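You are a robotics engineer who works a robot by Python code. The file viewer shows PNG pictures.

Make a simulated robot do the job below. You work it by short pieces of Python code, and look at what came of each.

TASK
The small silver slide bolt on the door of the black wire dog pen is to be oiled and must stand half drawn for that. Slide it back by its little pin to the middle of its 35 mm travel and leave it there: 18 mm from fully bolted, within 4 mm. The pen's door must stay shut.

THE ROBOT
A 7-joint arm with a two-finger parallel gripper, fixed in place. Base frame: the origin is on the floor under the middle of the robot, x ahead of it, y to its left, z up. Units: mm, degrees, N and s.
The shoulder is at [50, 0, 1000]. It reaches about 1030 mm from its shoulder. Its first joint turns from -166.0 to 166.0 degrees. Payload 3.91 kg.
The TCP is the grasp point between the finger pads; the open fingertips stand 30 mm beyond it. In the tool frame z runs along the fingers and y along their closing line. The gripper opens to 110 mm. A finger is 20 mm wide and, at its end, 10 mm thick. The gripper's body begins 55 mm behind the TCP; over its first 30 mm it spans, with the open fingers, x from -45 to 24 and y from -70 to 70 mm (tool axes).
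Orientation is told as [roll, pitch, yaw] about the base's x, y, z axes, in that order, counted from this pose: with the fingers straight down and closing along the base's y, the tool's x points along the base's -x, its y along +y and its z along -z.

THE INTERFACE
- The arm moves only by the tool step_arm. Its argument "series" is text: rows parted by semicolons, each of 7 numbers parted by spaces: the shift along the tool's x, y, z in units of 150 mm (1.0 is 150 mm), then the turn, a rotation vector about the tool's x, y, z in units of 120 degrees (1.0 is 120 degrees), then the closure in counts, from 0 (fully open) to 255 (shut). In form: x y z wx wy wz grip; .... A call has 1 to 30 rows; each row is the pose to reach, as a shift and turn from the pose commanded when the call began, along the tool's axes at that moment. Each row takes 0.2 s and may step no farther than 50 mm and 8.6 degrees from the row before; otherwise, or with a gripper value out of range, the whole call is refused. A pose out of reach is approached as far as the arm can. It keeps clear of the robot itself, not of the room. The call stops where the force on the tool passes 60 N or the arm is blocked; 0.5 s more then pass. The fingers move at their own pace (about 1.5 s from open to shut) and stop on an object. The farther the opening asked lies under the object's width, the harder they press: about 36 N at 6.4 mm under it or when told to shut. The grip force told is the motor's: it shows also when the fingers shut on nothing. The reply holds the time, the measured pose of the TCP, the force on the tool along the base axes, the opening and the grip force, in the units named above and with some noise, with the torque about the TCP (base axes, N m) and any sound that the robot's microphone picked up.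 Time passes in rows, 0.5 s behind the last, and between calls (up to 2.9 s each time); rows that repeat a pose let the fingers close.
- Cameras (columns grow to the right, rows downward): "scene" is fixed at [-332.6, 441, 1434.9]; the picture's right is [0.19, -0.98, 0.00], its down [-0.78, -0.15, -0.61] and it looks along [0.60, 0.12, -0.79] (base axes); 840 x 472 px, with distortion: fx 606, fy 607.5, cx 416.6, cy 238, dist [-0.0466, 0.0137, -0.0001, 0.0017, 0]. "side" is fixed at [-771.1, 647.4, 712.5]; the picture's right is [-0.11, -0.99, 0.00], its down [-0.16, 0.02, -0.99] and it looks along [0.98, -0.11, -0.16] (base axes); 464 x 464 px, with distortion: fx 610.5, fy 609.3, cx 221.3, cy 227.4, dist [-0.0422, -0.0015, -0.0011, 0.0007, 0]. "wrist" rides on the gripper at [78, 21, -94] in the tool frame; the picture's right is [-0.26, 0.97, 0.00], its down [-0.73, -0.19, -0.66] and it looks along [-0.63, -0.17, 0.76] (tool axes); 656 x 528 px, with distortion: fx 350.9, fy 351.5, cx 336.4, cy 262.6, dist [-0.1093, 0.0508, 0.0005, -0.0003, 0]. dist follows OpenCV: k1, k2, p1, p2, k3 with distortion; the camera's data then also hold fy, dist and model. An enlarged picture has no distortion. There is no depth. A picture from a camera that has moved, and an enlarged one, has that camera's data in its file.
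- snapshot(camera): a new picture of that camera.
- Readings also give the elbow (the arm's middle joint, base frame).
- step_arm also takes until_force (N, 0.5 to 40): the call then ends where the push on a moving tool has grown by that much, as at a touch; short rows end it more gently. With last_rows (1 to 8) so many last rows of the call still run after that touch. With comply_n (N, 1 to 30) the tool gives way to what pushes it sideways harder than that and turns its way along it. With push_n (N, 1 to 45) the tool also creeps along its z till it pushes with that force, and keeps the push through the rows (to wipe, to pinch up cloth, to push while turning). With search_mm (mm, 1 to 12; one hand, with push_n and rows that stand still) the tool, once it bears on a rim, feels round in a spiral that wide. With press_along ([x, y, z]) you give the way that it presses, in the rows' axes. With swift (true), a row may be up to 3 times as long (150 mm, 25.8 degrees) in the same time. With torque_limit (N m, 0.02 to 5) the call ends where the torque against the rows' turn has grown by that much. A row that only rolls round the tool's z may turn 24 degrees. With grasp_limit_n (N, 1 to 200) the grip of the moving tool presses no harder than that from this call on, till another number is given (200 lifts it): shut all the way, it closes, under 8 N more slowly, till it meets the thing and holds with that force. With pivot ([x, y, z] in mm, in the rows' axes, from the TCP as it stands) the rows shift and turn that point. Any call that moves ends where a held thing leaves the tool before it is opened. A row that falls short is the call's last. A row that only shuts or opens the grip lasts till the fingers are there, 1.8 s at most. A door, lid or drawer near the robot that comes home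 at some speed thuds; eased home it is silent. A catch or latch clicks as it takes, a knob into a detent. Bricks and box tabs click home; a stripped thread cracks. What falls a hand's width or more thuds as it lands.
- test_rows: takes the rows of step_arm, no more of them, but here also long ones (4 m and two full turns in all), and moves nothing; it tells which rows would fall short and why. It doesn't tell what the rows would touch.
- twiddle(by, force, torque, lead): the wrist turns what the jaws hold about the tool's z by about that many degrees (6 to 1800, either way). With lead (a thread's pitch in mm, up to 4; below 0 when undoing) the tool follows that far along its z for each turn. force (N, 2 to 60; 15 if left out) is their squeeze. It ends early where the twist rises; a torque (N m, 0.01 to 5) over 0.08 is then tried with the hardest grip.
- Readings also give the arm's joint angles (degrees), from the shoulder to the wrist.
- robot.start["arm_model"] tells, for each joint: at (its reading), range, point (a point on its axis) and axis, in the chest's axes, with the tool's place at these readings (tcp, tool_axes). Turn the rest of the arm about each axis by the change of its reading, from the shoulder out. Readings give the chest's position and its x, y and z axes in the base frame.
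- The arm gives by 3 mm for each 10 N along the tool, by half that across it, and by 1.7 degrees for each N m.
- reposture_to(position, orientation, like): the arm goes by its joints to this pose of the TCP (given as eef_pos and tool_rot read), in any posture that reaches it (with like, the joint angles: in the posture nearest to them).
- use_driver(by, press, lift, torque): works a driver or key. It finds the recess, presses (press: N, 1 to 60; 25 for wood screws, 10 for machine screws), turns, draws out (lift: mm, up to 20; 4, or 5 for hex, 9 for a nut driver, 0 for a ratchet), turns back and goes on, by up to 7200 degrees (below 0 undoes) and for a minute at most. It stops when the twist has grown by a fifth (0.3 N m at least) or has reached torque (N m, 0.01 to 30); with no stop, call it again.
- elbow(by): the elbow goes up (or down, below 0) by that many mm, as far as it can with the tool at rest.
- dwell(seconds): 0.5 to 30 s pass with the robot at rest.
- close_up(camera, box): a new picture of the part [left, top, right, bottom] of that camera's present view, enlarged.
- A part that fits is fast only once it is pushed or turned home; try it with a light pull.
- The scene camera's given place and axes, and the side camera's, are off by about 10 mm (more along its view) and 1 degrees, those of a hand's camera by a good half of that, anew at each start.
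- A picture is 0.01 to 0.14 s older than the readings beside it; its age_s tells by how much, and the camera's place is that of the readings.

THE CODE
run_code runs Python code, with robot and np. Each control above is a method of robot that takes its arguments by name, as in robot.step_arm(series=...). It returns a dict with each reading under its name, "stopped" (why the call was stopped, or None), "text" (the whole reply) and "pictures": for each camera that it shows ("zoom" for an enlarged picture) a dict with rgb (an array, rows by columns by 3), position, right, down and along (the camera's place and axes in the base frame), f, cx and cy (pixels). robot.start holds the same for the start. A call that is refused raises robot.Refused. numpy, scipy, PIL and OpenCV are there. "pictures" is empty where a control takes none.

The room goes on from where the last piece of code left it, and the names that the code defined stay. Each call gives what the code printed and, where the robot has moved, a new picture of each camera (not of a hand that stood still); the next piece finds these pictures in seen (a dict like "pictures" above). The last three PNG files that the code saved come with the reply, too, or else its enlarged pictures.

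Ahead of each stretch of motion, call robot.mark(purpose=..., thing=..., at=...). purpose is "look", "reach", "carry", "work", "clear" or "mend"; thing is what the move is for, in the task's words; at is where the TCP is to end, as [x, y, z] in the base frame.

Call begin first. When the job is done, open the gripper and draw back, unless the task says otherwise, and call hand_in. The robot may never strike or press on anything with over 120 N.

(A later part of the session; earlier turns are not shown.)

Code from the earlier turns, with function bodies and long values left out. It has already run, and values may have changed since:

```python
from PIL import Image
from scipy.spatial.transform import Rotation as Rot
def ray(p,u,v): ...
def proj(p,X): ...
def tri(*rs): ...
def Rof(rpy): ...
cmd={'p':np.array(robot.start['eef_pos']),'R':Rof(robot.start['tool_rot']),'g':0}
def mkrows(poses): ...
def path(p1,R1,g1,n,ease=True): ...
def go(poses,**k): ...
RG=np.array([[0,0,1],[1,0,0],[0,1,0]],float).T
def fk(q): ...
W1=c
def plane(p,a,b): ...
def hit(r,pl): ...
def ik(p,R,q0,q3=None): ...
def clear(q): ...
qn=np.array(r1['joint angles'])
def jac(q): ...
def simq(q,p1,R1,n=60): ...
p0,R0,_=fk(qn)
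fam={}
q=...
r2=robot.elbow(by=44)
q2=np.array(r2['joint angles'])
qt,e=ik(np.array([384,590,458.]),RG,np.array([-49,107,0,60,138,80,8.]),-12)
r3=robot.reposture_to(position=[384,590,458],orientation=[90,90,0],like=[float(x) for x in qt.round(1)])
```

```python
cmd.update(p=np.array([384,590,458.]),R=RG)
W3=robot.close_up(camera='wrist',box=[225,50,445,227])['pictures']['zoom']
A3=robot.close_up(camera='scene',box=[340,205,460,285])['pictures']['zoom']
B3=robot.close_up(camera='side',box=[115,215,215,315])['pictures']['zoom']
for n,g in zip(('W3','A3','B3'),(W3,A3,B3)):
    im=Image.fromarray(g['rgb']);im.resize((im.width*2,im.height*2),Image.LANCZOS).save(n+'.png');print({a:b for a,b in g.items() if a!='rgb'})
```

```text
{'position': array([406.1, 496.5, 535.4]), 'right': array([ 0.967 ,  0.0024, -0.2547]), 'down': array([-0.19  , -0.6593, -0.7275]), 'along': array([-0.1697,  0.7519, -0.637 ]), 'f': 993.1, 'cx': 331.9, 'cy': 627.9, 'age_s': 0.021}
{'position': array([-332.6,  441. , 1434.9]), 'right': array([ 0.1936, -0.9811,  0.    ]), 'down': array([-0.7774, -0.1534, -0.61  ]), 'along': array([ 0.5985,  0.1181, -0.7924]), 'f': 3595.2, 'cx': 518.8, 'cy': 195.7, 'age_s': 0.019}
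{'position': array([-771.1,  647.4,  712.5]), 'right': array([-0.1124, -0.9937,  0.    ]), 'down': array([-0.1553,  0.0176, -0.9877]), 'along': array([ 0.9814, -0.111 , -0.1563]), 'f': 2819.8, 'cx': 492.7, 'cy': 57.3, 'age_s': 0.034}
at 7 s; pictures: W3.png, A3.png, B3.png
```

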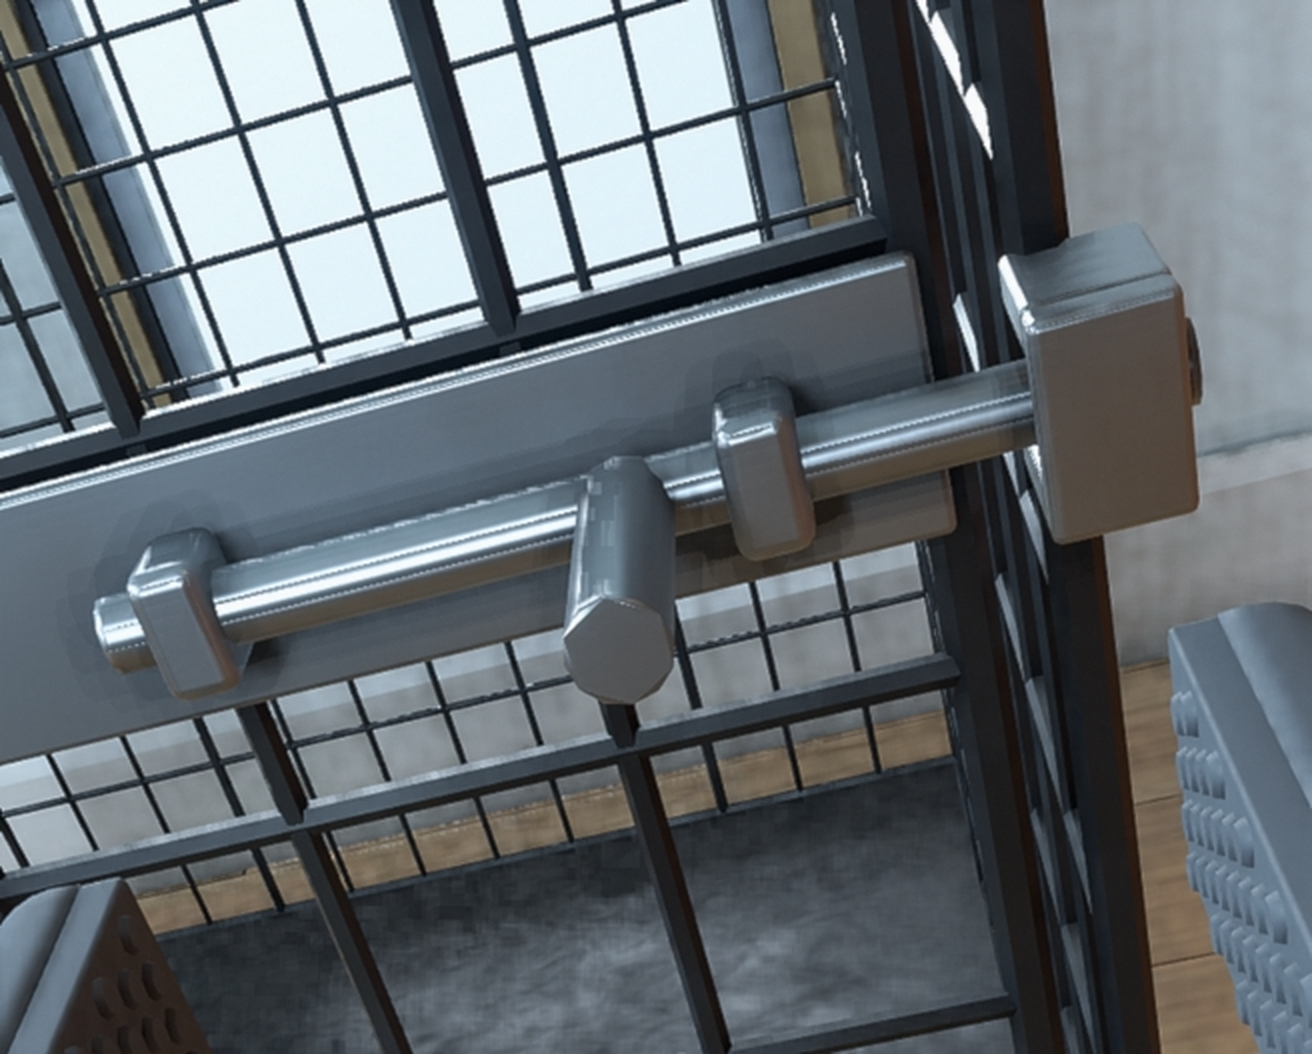

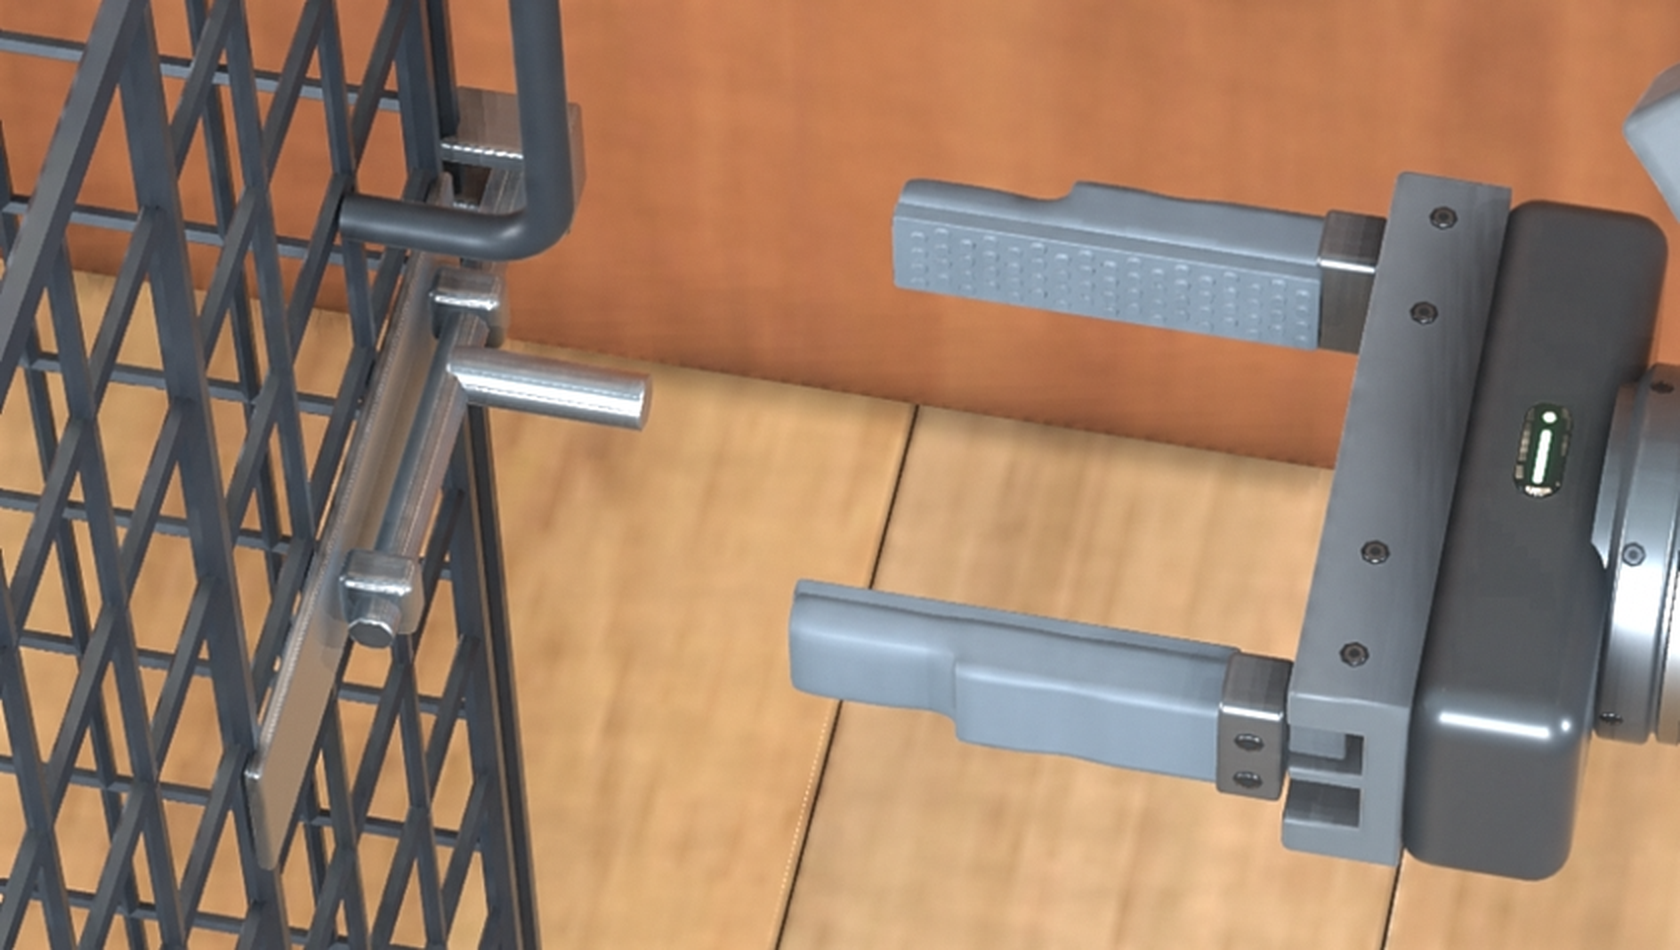

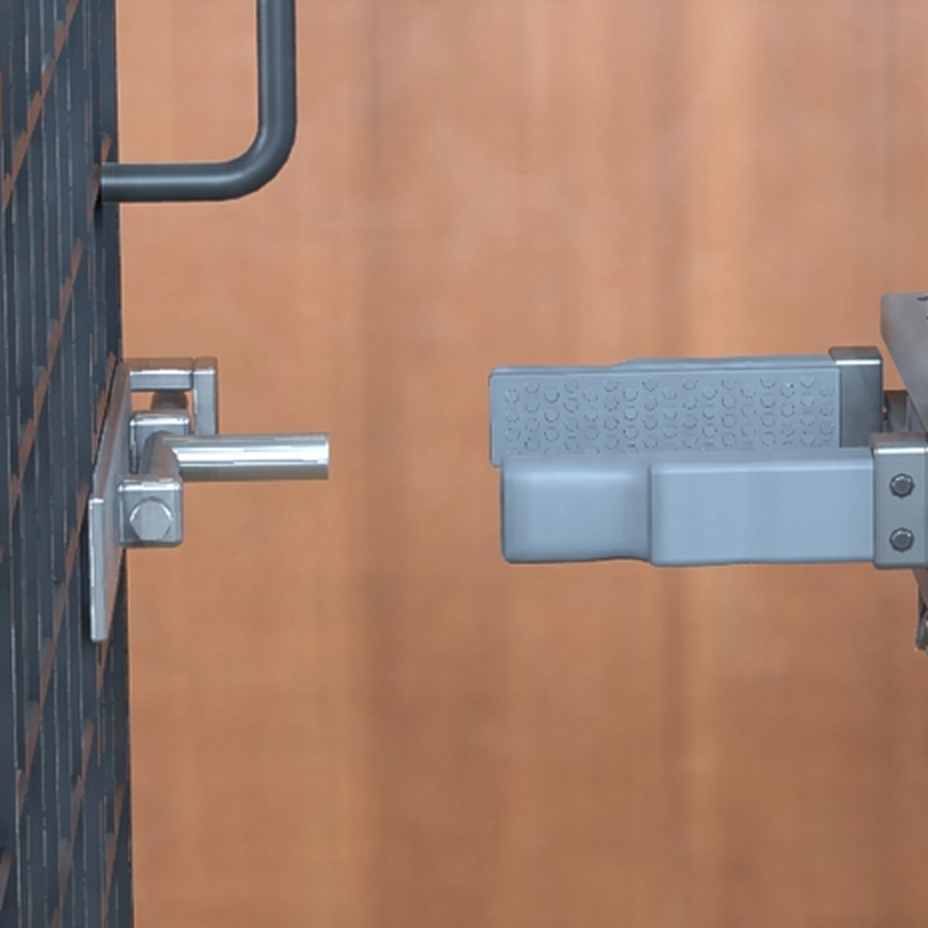

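```python
T=np.array(r3['eef_pos']);h=r3['width']/2
def fix(p,pairs):
    o=p['position'];a=np.array([(np.array(X)-o)/np.linalg.norm(np.array(X)-o) for X,_ in pairs]);b=np.array([ray(p,u/2,v/2)[1] for _,(u,v) in pairs])
    am,bm=a.mean(0),b.mean(0);am/=np.linalg.norm(am);bm/=np.linalg.norm(bm)
    Rr=Rot.from_rotvec(np.cross(bm,am)).as_matrix();q=dict(p)
    for k in('right','down','along'):q[k]=Rr@p[k]
    print('corr deg',np.degrees(np.linalg.norm(np.cross(bm,am))).round(2),[(2*proj(q,X)-np.array(uv)).round(0) for X,uv in pairs]);return q
ft=lambda sx,sz:T+[sx*h,30,sz*10]
A3c=fix(A3,[(ft(1,1),(896,210)),(ft(1,-1),(894,286)),(ft(-1,1),(799,579))])
B3c=fix(B3,[(ft(1,1),(490,368)),(ft(1,-1),(491,466)),(ft(-1,1),(502,455))])
W3c=fix(W3,[(ft(1,1),(1170,628)),(ft(-1,1),(122,879))])
r2x=lambda p,u,v:ray(p,u/2,v/2)
for nm,Wc in(('corr',W3c),('raw',W3)):
    print(nm,'tip',tri(r2x(A3c,645,402),r2x(B3c,328,456),r2x(Wc,617,650)))
    print(nm,'rear',tri(r2x(A3c,373,632),r2x(B3c,151,521),r2x(Wc,108,636)))
print('tip A,B',tri(r2x(A3c,645,402),r2x(B3c,328,456)))
print('tip W,W',tri(ray(W1,208,350),r2x(W3,617,650)),'rear',tri(ray(W1,210,66),r2x(W3,108,636)))
print('keeper corner',tri(r2x(A3c,581,106),r2x(Wc,1180,280)))
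print('plate corners',tri(r2x(A3c,258,775),r2x(B3c,103,500)),tri(r2x(A3c,446,174),r2x(W3c,908,256)))
```

```text
corr deg 0.34 [array([-2.,  8.]), array([2., 3.]), array([  0., -12.])]
corr deg 0.06 [array([1., 6.]), array([ 1., -1.]), array([-2., -5.])]
corr deg 3.03 [array([1., 3.]), array([-2., -3.])]
corr tip (array([381.7, 654.6, 458.1]), [0.2, 0.4, 0.6])
corr rear (array([326.4, 688.5, 457.2]), [0.3, 1.4, 1.6])
raw tip (array([381.4, 655.5, 461.9]), [2.2, 3.3, 5.2])
raw rear (array([326.1, 689.7, 461.7]), [2.8, 3.1, 5.5])
tip A,B (array([381.6, 654.7, 458.6]), [0.0, 0.0])
tip W,W (array([378.6, 658. , 462.4]), [5.6, 5.6]) rear (array([324.1, 691.8, 463. ]), [4.7, 4.7])
keeper corner (array([433.3, 677.2, 475.5]), [2.8, 2.8])
plate corners (array([285.7, 696.3, 472.1]), [0.4, 0.4]) (array([413.4, 696.9, 469.3]), [1.5, 1.5])
at 7 s; pictures: none, as the robot has not moved
```

```python
Y=lambda y:(np.array([0,y,0.]),np.array([0,1.,0]))
for n,uv,y in[('rear guide',(187,636),682.5),('front guide',(768,492),682.5),('pin',(617,650),654.6),('pinL',(565,650),654.6),('pinR',(670,650),654.6),('rear end',(108,636),688.5),('front end',(1193,362),688.5),('keeper L',(1045,432),677),('keeper R',(1190,395),677),('rgL',(153,640),682.5),('rgR',(220,625),682.5),('fgL',(735,500),682.5),('fgR',(803,485),682.5)]:
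    print(n,hit(r2x(W3c,*uv),Y(y)).round(1))
q=np.array(r3['joint angles'])
q=simq(q,np.array([381.7,645,458]),RG,10)[-1];print(q.round(0),clear(q)[0])
q=simq(q,np.array([363.7,645,458]),RG,10)[-1];print(q.round(0),clear(q)[0])
q=simq(q,np.array([363.7,560,458]),RG,10)[-1];print(q.round(0),clear(q)[0])
```

```text
rear guide [335.8 682.5 456.1]
front guide [395.4 682.5 455.7]
pin [381.5 654.6 457.5]
pinL [377.2 654.6 458.6]
pinR [385.9 654.6 456.3]
rear end [325.6 688.5 455.6]
front end [436.3 688.5 455.1]
keeper L [421.1 677.  457.1]
keeper R [434.  677.  457.1]
rgL [332.3 682.5 456.6]
rgR [339.5 682.5 456.3]
fgL [392.2 682.5 455.7]
fgR [398.7 682.5 455.5]
[-56. 110.  -6.  52. 148.  77.  15.] 205.98220703202557
[-58. 109.  -5.  55. 149.  78.  13.] 209.82991579582168
[-55. 105.  -7.  69. 147.  90.   9.] 182.93144376497966
at 7 s; pictures: none, as the robot has not moved
```

```python
cmd.update(p=np.array(r3['eef_pos']),R=RG,g=200)
robot.mark(purpose='reach',thing='little pin of the slide bolt',at=[381.7,644,458])
r4=go(path([381.7,644,458],RG,200,8),until_force=8)
def views(tag,wbox=[200,90,500,332]):
    W=robot.close_up(camera='wrist',box=wbox)['pictures']['zoom']
    A=robot.close_up(camera='scene',box=[340,205,460,285])['pictures']['zoom']
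    B=robot.close_up(camera='side',box=[115,215,215,315])['pictures']['zoom']
    for n,g in zip('WAB',(W,A,B)):
        im=Image.fromarray(g['rgb']);im.resize((im.width*2,im.height*2),Image.LANCZOS).save(n+tag+'.png')
    return W,A,B
W4,A4,B4=views('4')
```

```text
time: 9.8
eef_pos: [379.1, 644.8, 459.9]
tool_rot: [69.2, 89.8, -20.5]
wrist_force: [-0.5, -0.2, -0.1]
moment: [0.01, -0.01, 0.01]
width: 23.5
finger_force: 0.1
joint angles: [-52.5, 109.0, 0.8, 52.3, 140.4, 74.8, 11.0]
elbow: [284.5, 306.3, 825.7]
joints allow a turn about the tool's z of: [170.0, -190.0]
chest position: [0.5, 0.0, 999.8]
chest axes: [[1.0, 0.0, -0.0001], [0.0, 1.0, -0.0001], [0.0001, 0.0001, 1.0]]
stops so far: 1
at 10 s; pictures: scene, wrist, side, W4.png, A4.png, B4.png
```

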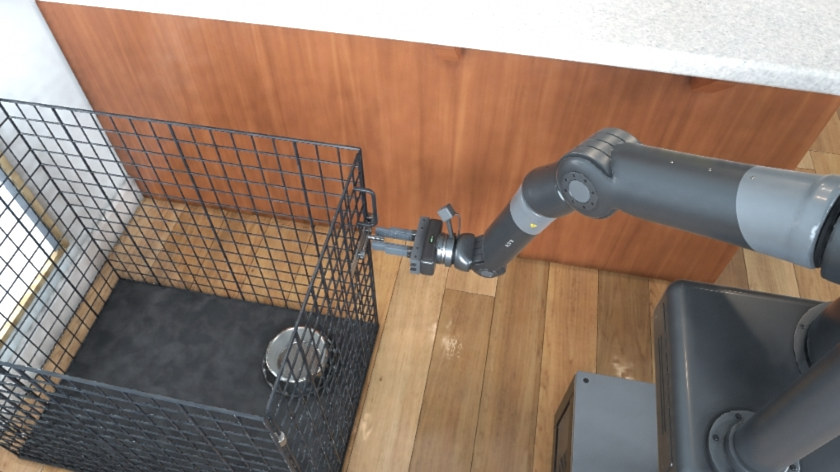

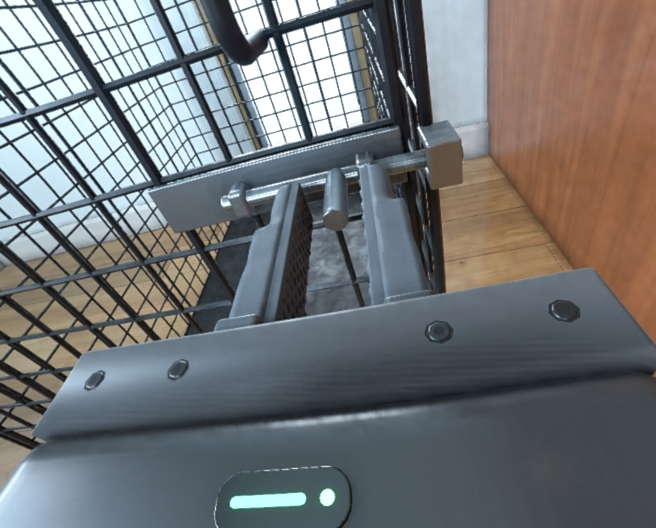

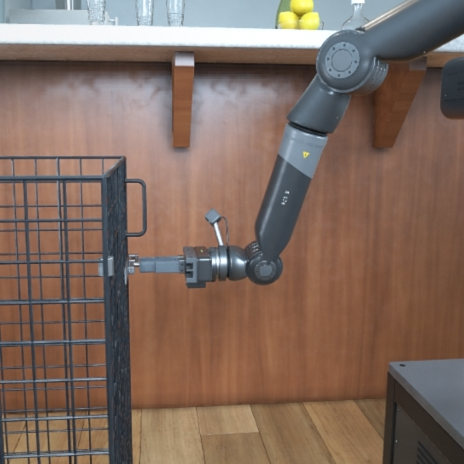

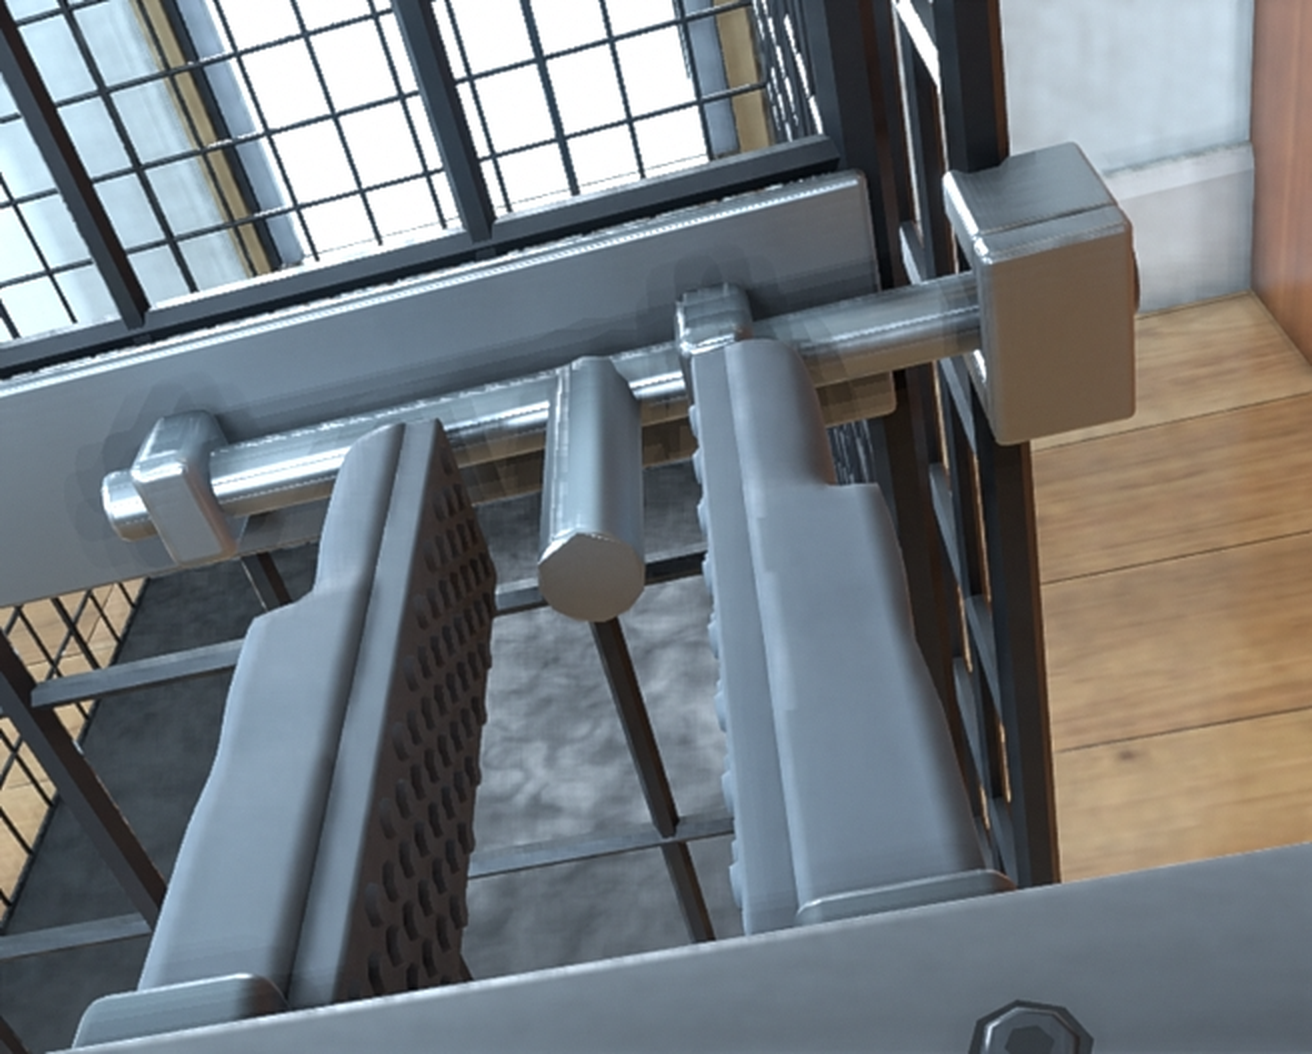

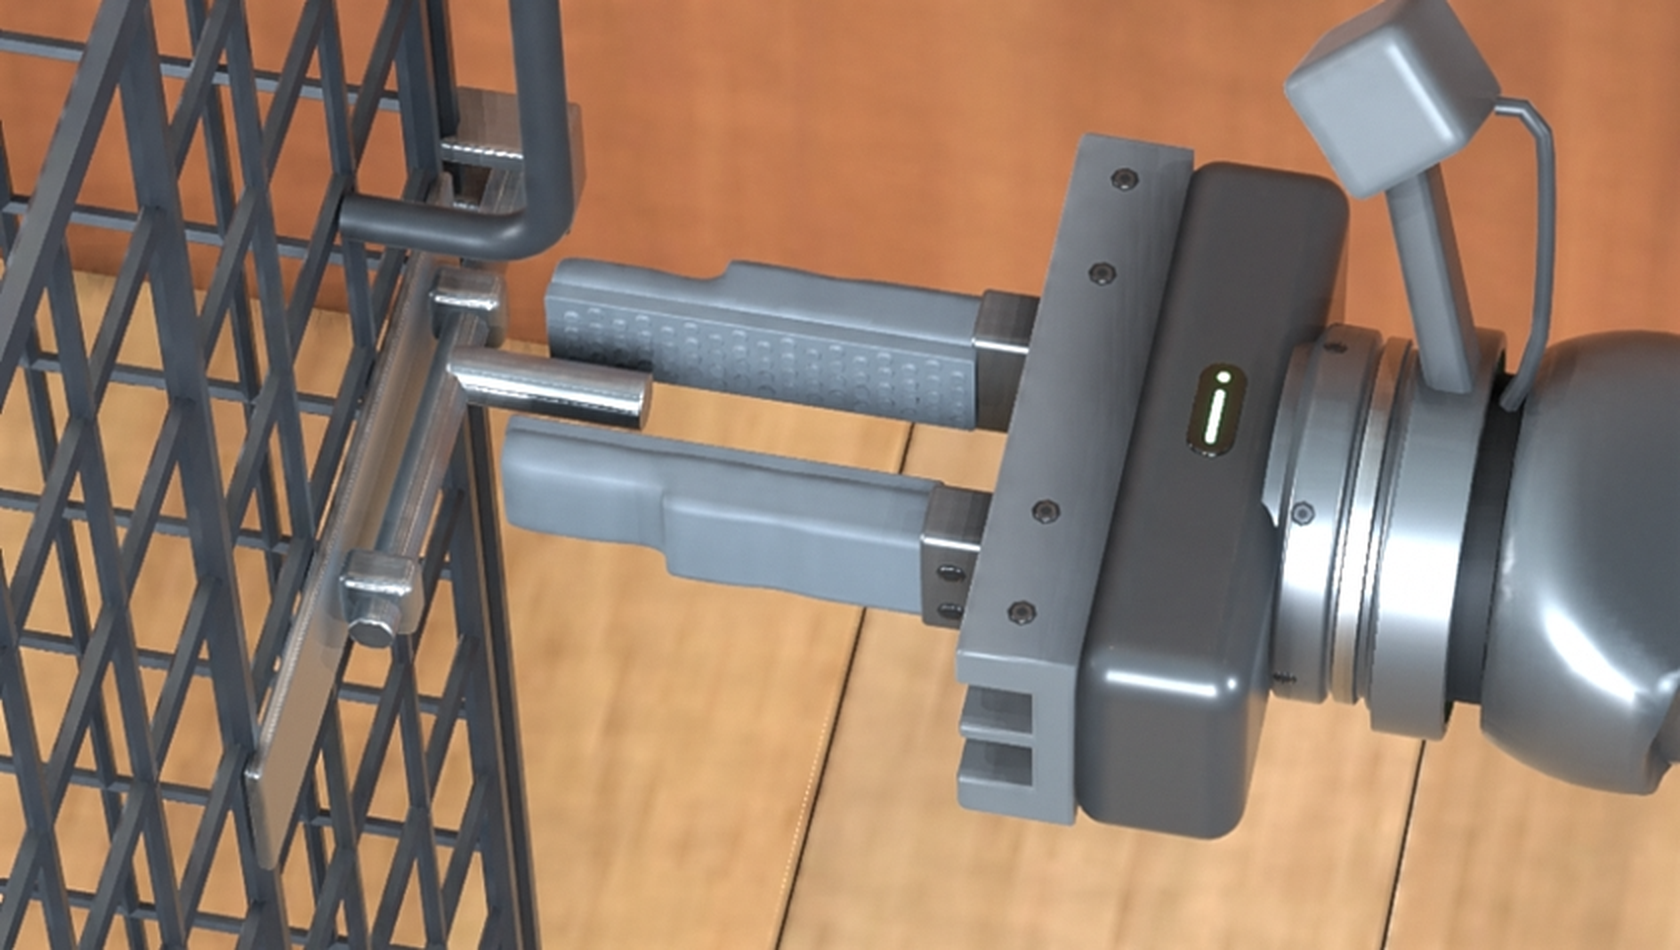

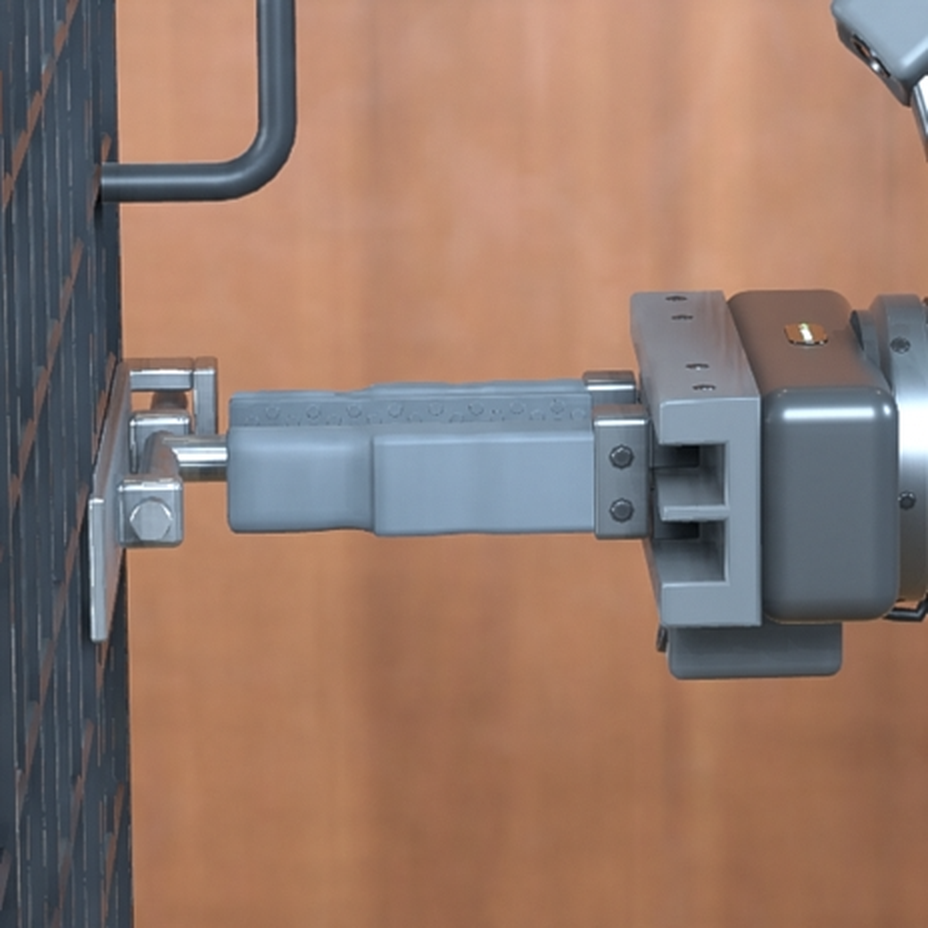

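```python
T=np.array(r4['eef_pos']);h=r4['width']/2
W4c=fix(W4,[(ft(1,1),(692,356)),(ft(-1,1),(440,420))])
A4c=fix(A4,[(ft(1,1),(548,292)),(ft(-1,1),(512,416))])
B4c=fix(B4,[(ft(1,1),(230,397)),(ft(-1,1),(230,427))])
print('tip',tri(r2x(A4c,645,402),r2x(B4c,328,456),r2x(W4c,591,577)))
for n,uv,y in[('rear guide',(182,520),682.5),('pin',(591,577),654.6),('rear end',(112,508),688.5)]:print(n,hit(r2x(W4c,*uv),Y(y)).round(1))
```

```text
corr deg 2.55 [array([-7.,  4.]), array([ 7., -4.])]
corr deg 0.38 [array([-1.,  8.]), array([ 1., -8.])]
corr deg 0.03 [array([1., 3.]), array([-1., -3.])]
tip (array([379.6, 655.4, 460.7]), [0.0, 0.9, 0.9])
rear guide [333.3 682.5 460.8]
pin [379.9 654.6 462.3]
rear end [323.3 688.5 460.8]
at 10 s; pictures: none, as the robot has not moved
```

```python
robot.mark(purpose='reach',thing='little pin of the slide bolt',at=[379.1,644.8,459.9])
r5=go([(cmd['p'],RG,255)],grasp_limit_n=25)
if r5['stopped'] is None and 4<r5['width']<12 and np.linalg.norm(r5['wrist_force'])<15:
    robot.mark(purpose='work',thing='slide bolt, by its little pin',at=[362,644.8,459.9])
    r6=go(path(cmd['p']+[-17.2,0,0],RG,255,6),until_force=30)
W6,A6,B6=views('6')
```

```text
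time: 11.4
eef_pos: [379.1, 644.8, 460.4]
tool_rot: [57.9, 89.8, -31.9]
wrist_force: [-0.3, -0.4, 1.6]
mean force: [0.04, -0.21, 0.31]
moment: [0.01, 0.0, -0.01]
width: 9.4
finger_force: 24.5
joint angles: [-52.5, 108.8, 0.8, 52.5, 140.4, 74.8, 11.0]
elbow: [285.0, 304.2, 824.3]
joints allow a turn about the tool's z of: [170.0, -190.0]
chest position: [0.5, 0.0, 999.8]
chest axes: [[1.0, 0.0, 0.0], [0.0, 1.0, -0.0001], [0.0, 0.0001, 1.0]]
stops so far: 1
time: 13.0
eef_pos: [363.9, 644.1, 460.6]
tool_rot: [75.7, 89.8, -14.3]
wrist_force: [2.7, -0.1, 5.3]
moment: [0.01, -0.01, -0.09]
width: 9.3
finger_force: 24.7
joint angles: [-53.1, 108.1, 2.1, 55.3, 141.0, 75.7, 8.6]
elbow: [281.3, 311.2, 829.0]
joints allow a turn about the tool's z of: [170.0, -190.0]
chest position: [0.5, -0.1, 999.8]
chest axes: [[1.0, 0.0, 0.0], [0.0, 1.0, 0.0], [0.0, 0.0, 1.0]]
stops so far: 1
at 13 s; pictures: scene, wrist, side, W6.png, A6.png, B6.png
```

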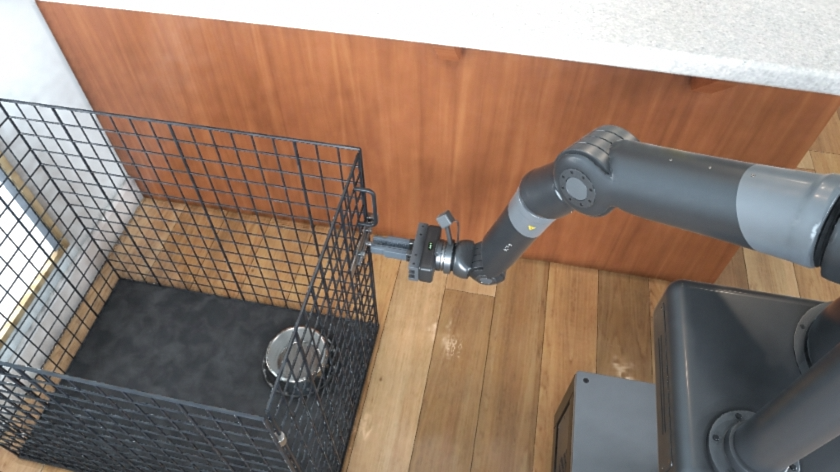

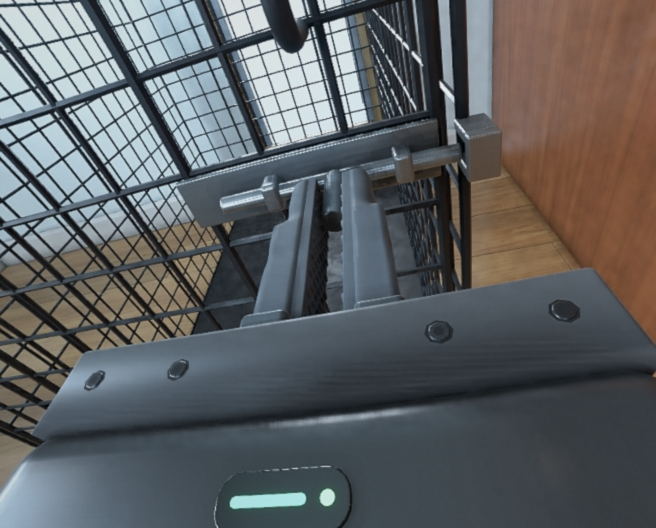

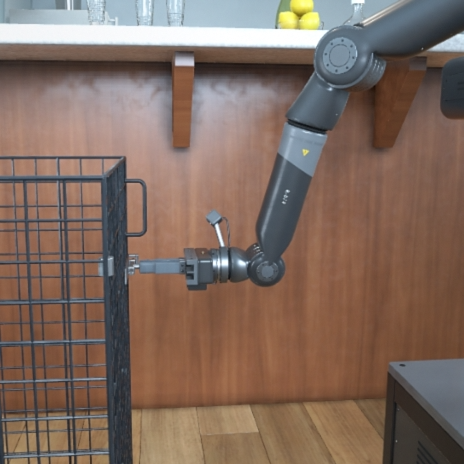

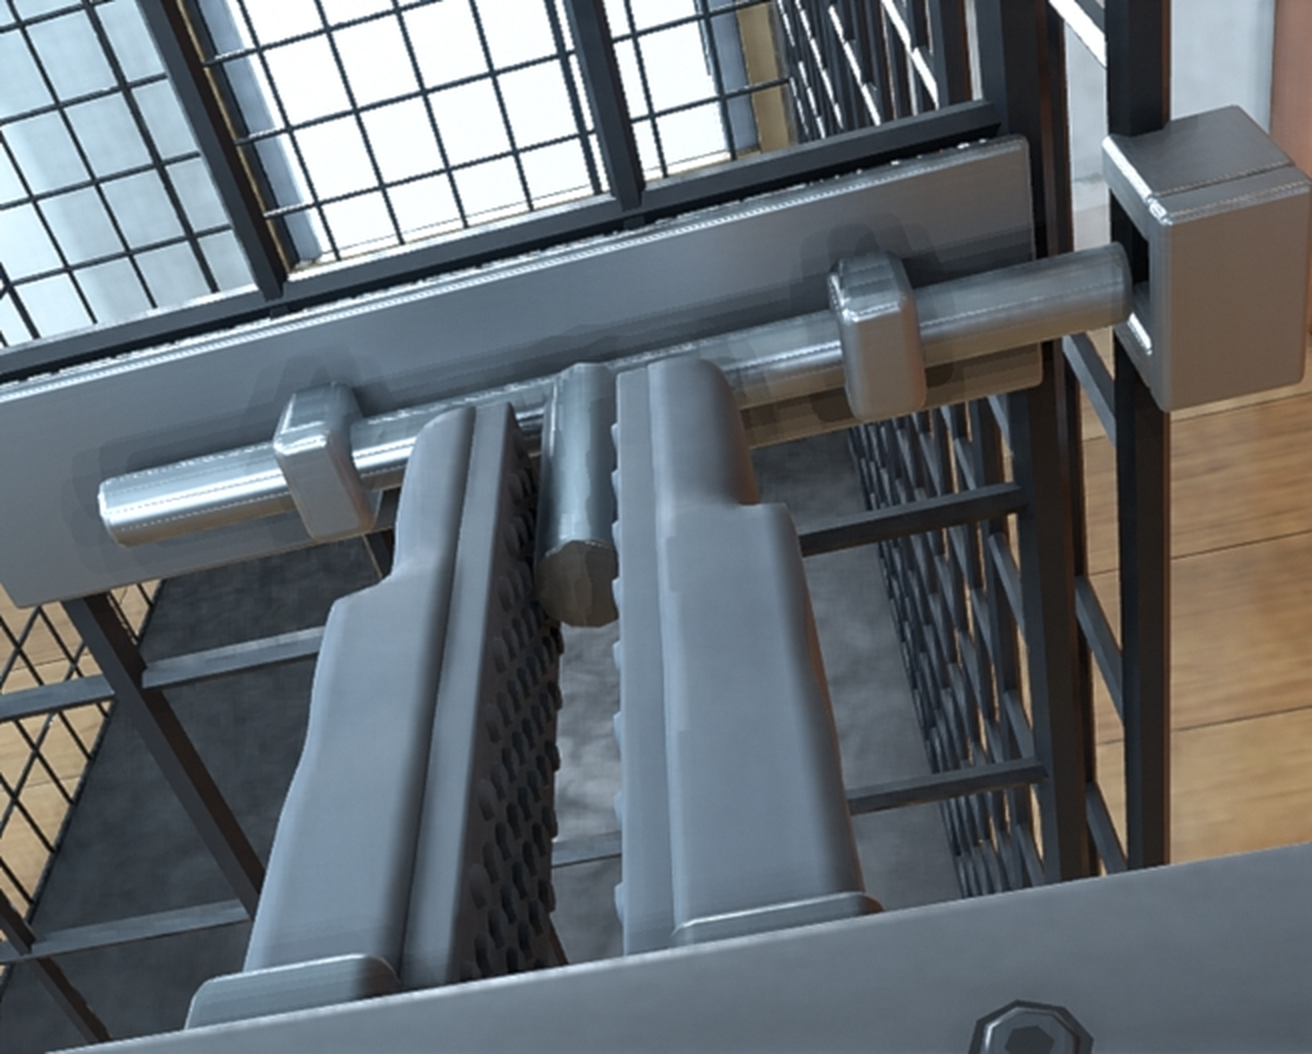

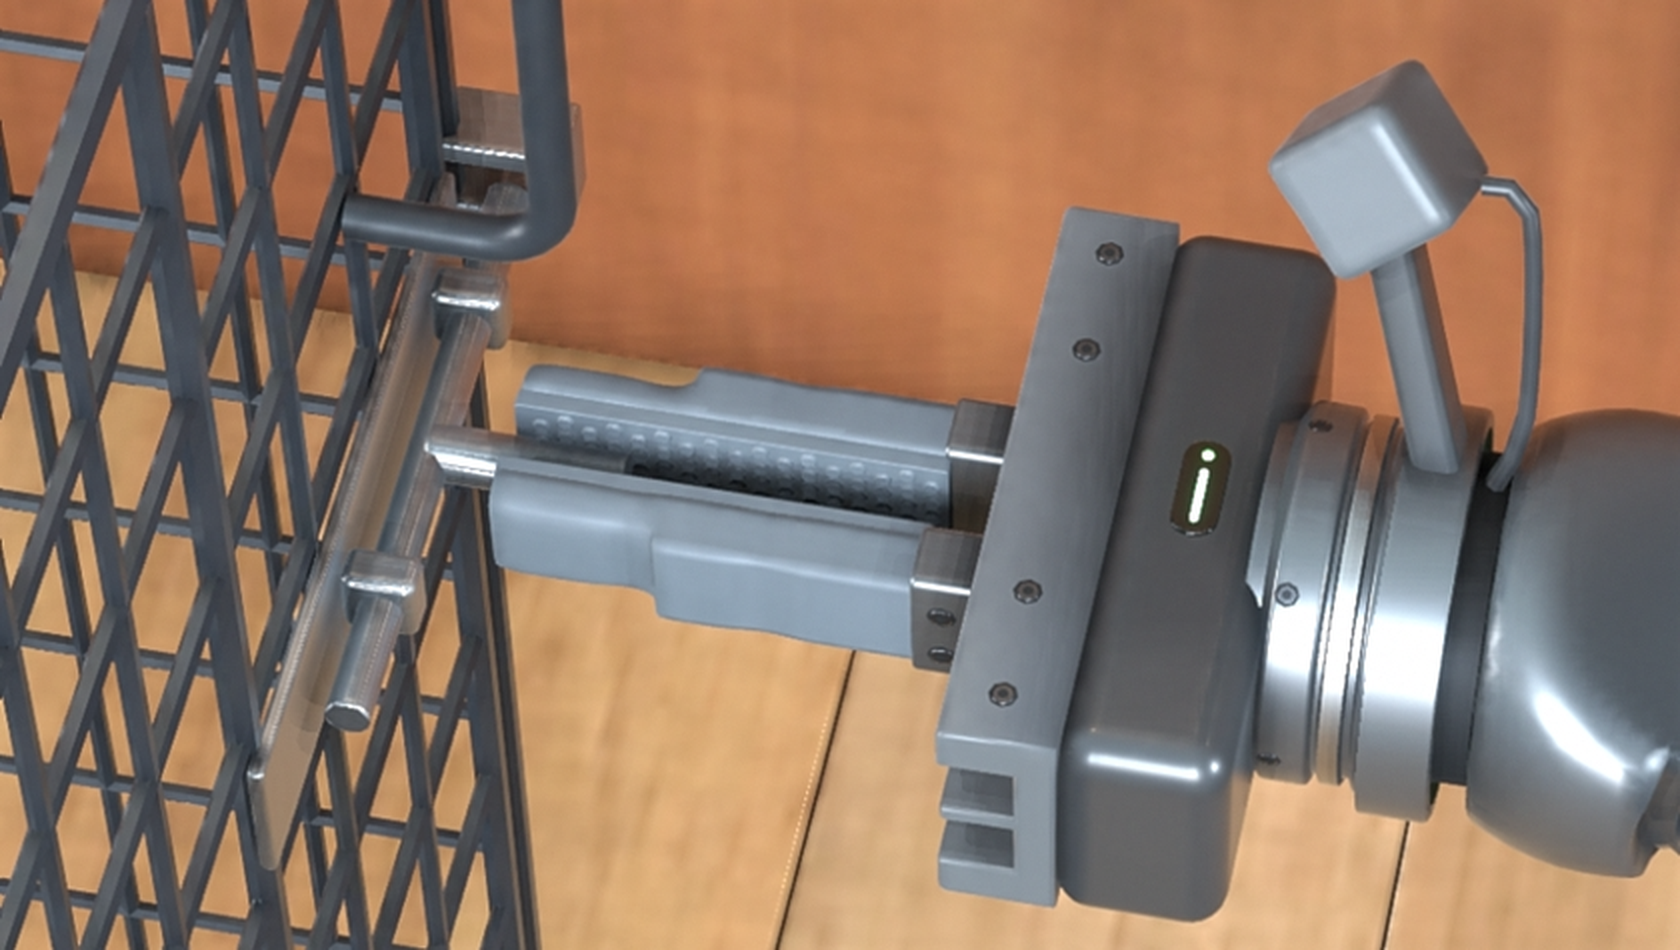

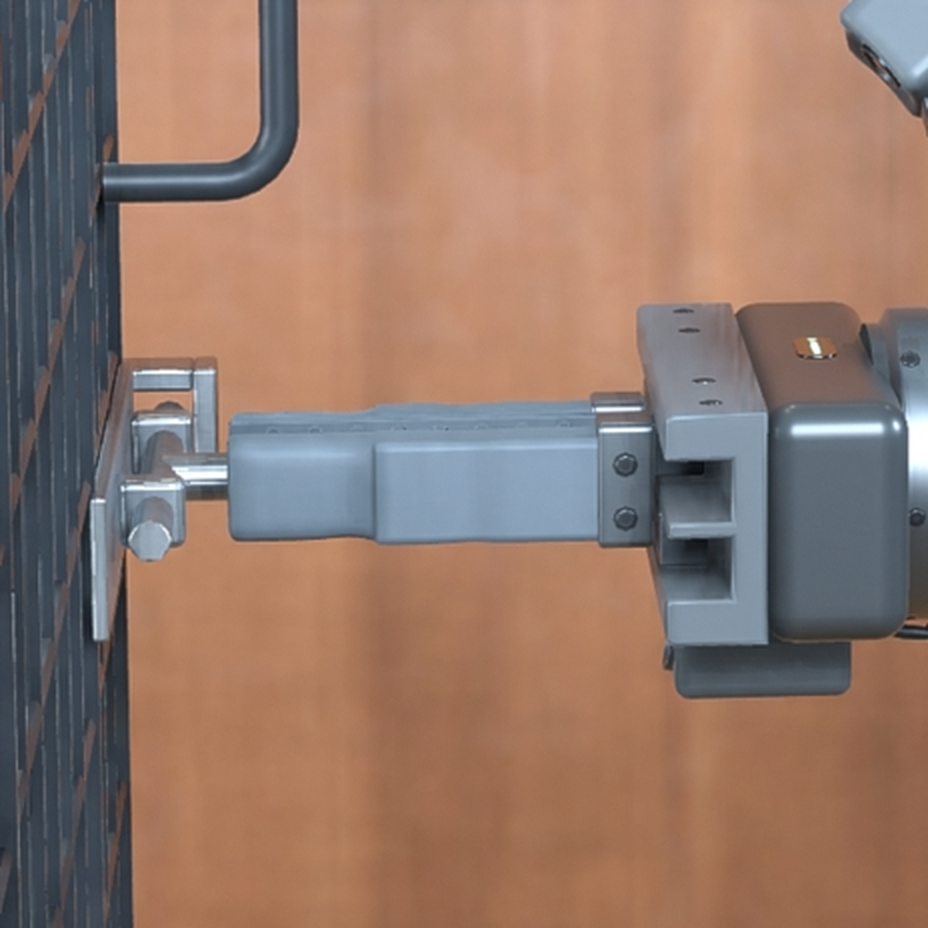

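```python
Z=lambda z:(np.array([0,0,z]),np.array([0,0,1.]))
e0=hit(r2x(A3c,373,632),Z(457.5));e1=hit(r2x(A3c,347,716),Z(457.5));print('scene',e0.round(1),e1.round(1),(e1-e0).round(1))
T=np.array(r6['eef_pos']);h=r6['width']/2
W6c=fix(W6,[(ft(1,1),(616,374)),(ft(-1,1),(510,403))])
for n,uv,y in[('rear guide',(327,492),682.5),('front guide',(885,365),682.5),('pin',(579,585),654.6),('rear end',(109,513),688.5),('front end',(1122,283),688.5)]:print(n,hit(r2x(W6c,*uv),Y(y)).round(1))
```

```text
scene [326.6 688.4 457.5] [309.3 688.4 457.5] [-17.3  -0.1   0. ]
corr deg 2.47 [array([-5.,  3.]), array([ 5., -3.])]
rear guide [334.9 682.5 460.6]
front guide [394.  682.5 460.4]
pin [363.4 654.6 462.2]
rear end [307.8 688.5 460.8]
front end [418.3 688.5 459.9]
at 13 s; pictures: none, as the robot has not moved
```

```python
robot.mark(purpose='clear',thing='little pin of the slide bolt',at=[363,545,460])
r7=go([(cmd['p'],RG,195)])
if r7['width']>20:
    ps=path(cmd['p']+[0,-100,0],RG,0,9)
    ps=[(p,R,195 if i<3 else 0) for i,(p,R,g) in enumerate(ps)]
    r8=go(ps)
W8,A8,B8=views('8',wbox=[240,30,460,207])
```

```text
time: 14.7
eef_pos: [364.0, 645.2, 460.1]
tool_rot: [65.4, 89.8, -24.6]
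wrist_force: [-0.1, 0.2, 0.9]
mean force: [0.41, -0.15, 0.99]
moment: [0.0, -0.03, -0.02]
width: 26.1
finger_force: 0.0
joint angles: [-53.1, 108.2, 2.1, 55.2, 141.0, 75.6, 8.7]
elbow: [281.3, 311.2, 829.0]
joints allow a turn about the tool's z of: [170.0, -190.0]
chest position: [0.5, 0.0, 999.8]
chest axes: [[1.0, 0.0, -0.0001], [0.0, 1.0, -0.0001], [0.0001, 0.0001, 1.0]]
stops so far: 1
time: 16.9
eef_pos: [364.3, 544.5, 458.7]
tool_rot: [140.2, 89.8, 50.3]
wrist_force: [0.0, -1.1, -0.5]
moment: [0.01, -0.02, -0.01]
width: 109.8
finger_force: 0.0
joint angles: [-48.2, 104.7, -1.1, 71.6, 138.4, 88.0, 3.2]
elbow: [316.7, 298.7, 854.7]
joints allow a turn about the tool's z of: [180.0, -190.0]
chest position: [0.6, 0.0, 999.8]
chest axes: [[1.0, 0.0, -0.0001], [0.0, 1.0, -0.0001], [0.0001, 0.0001, 1.0]]
stops so far: 1
at 17 s; pictures: scene, wrist, side, W8.png, A8.png, B8.png
```

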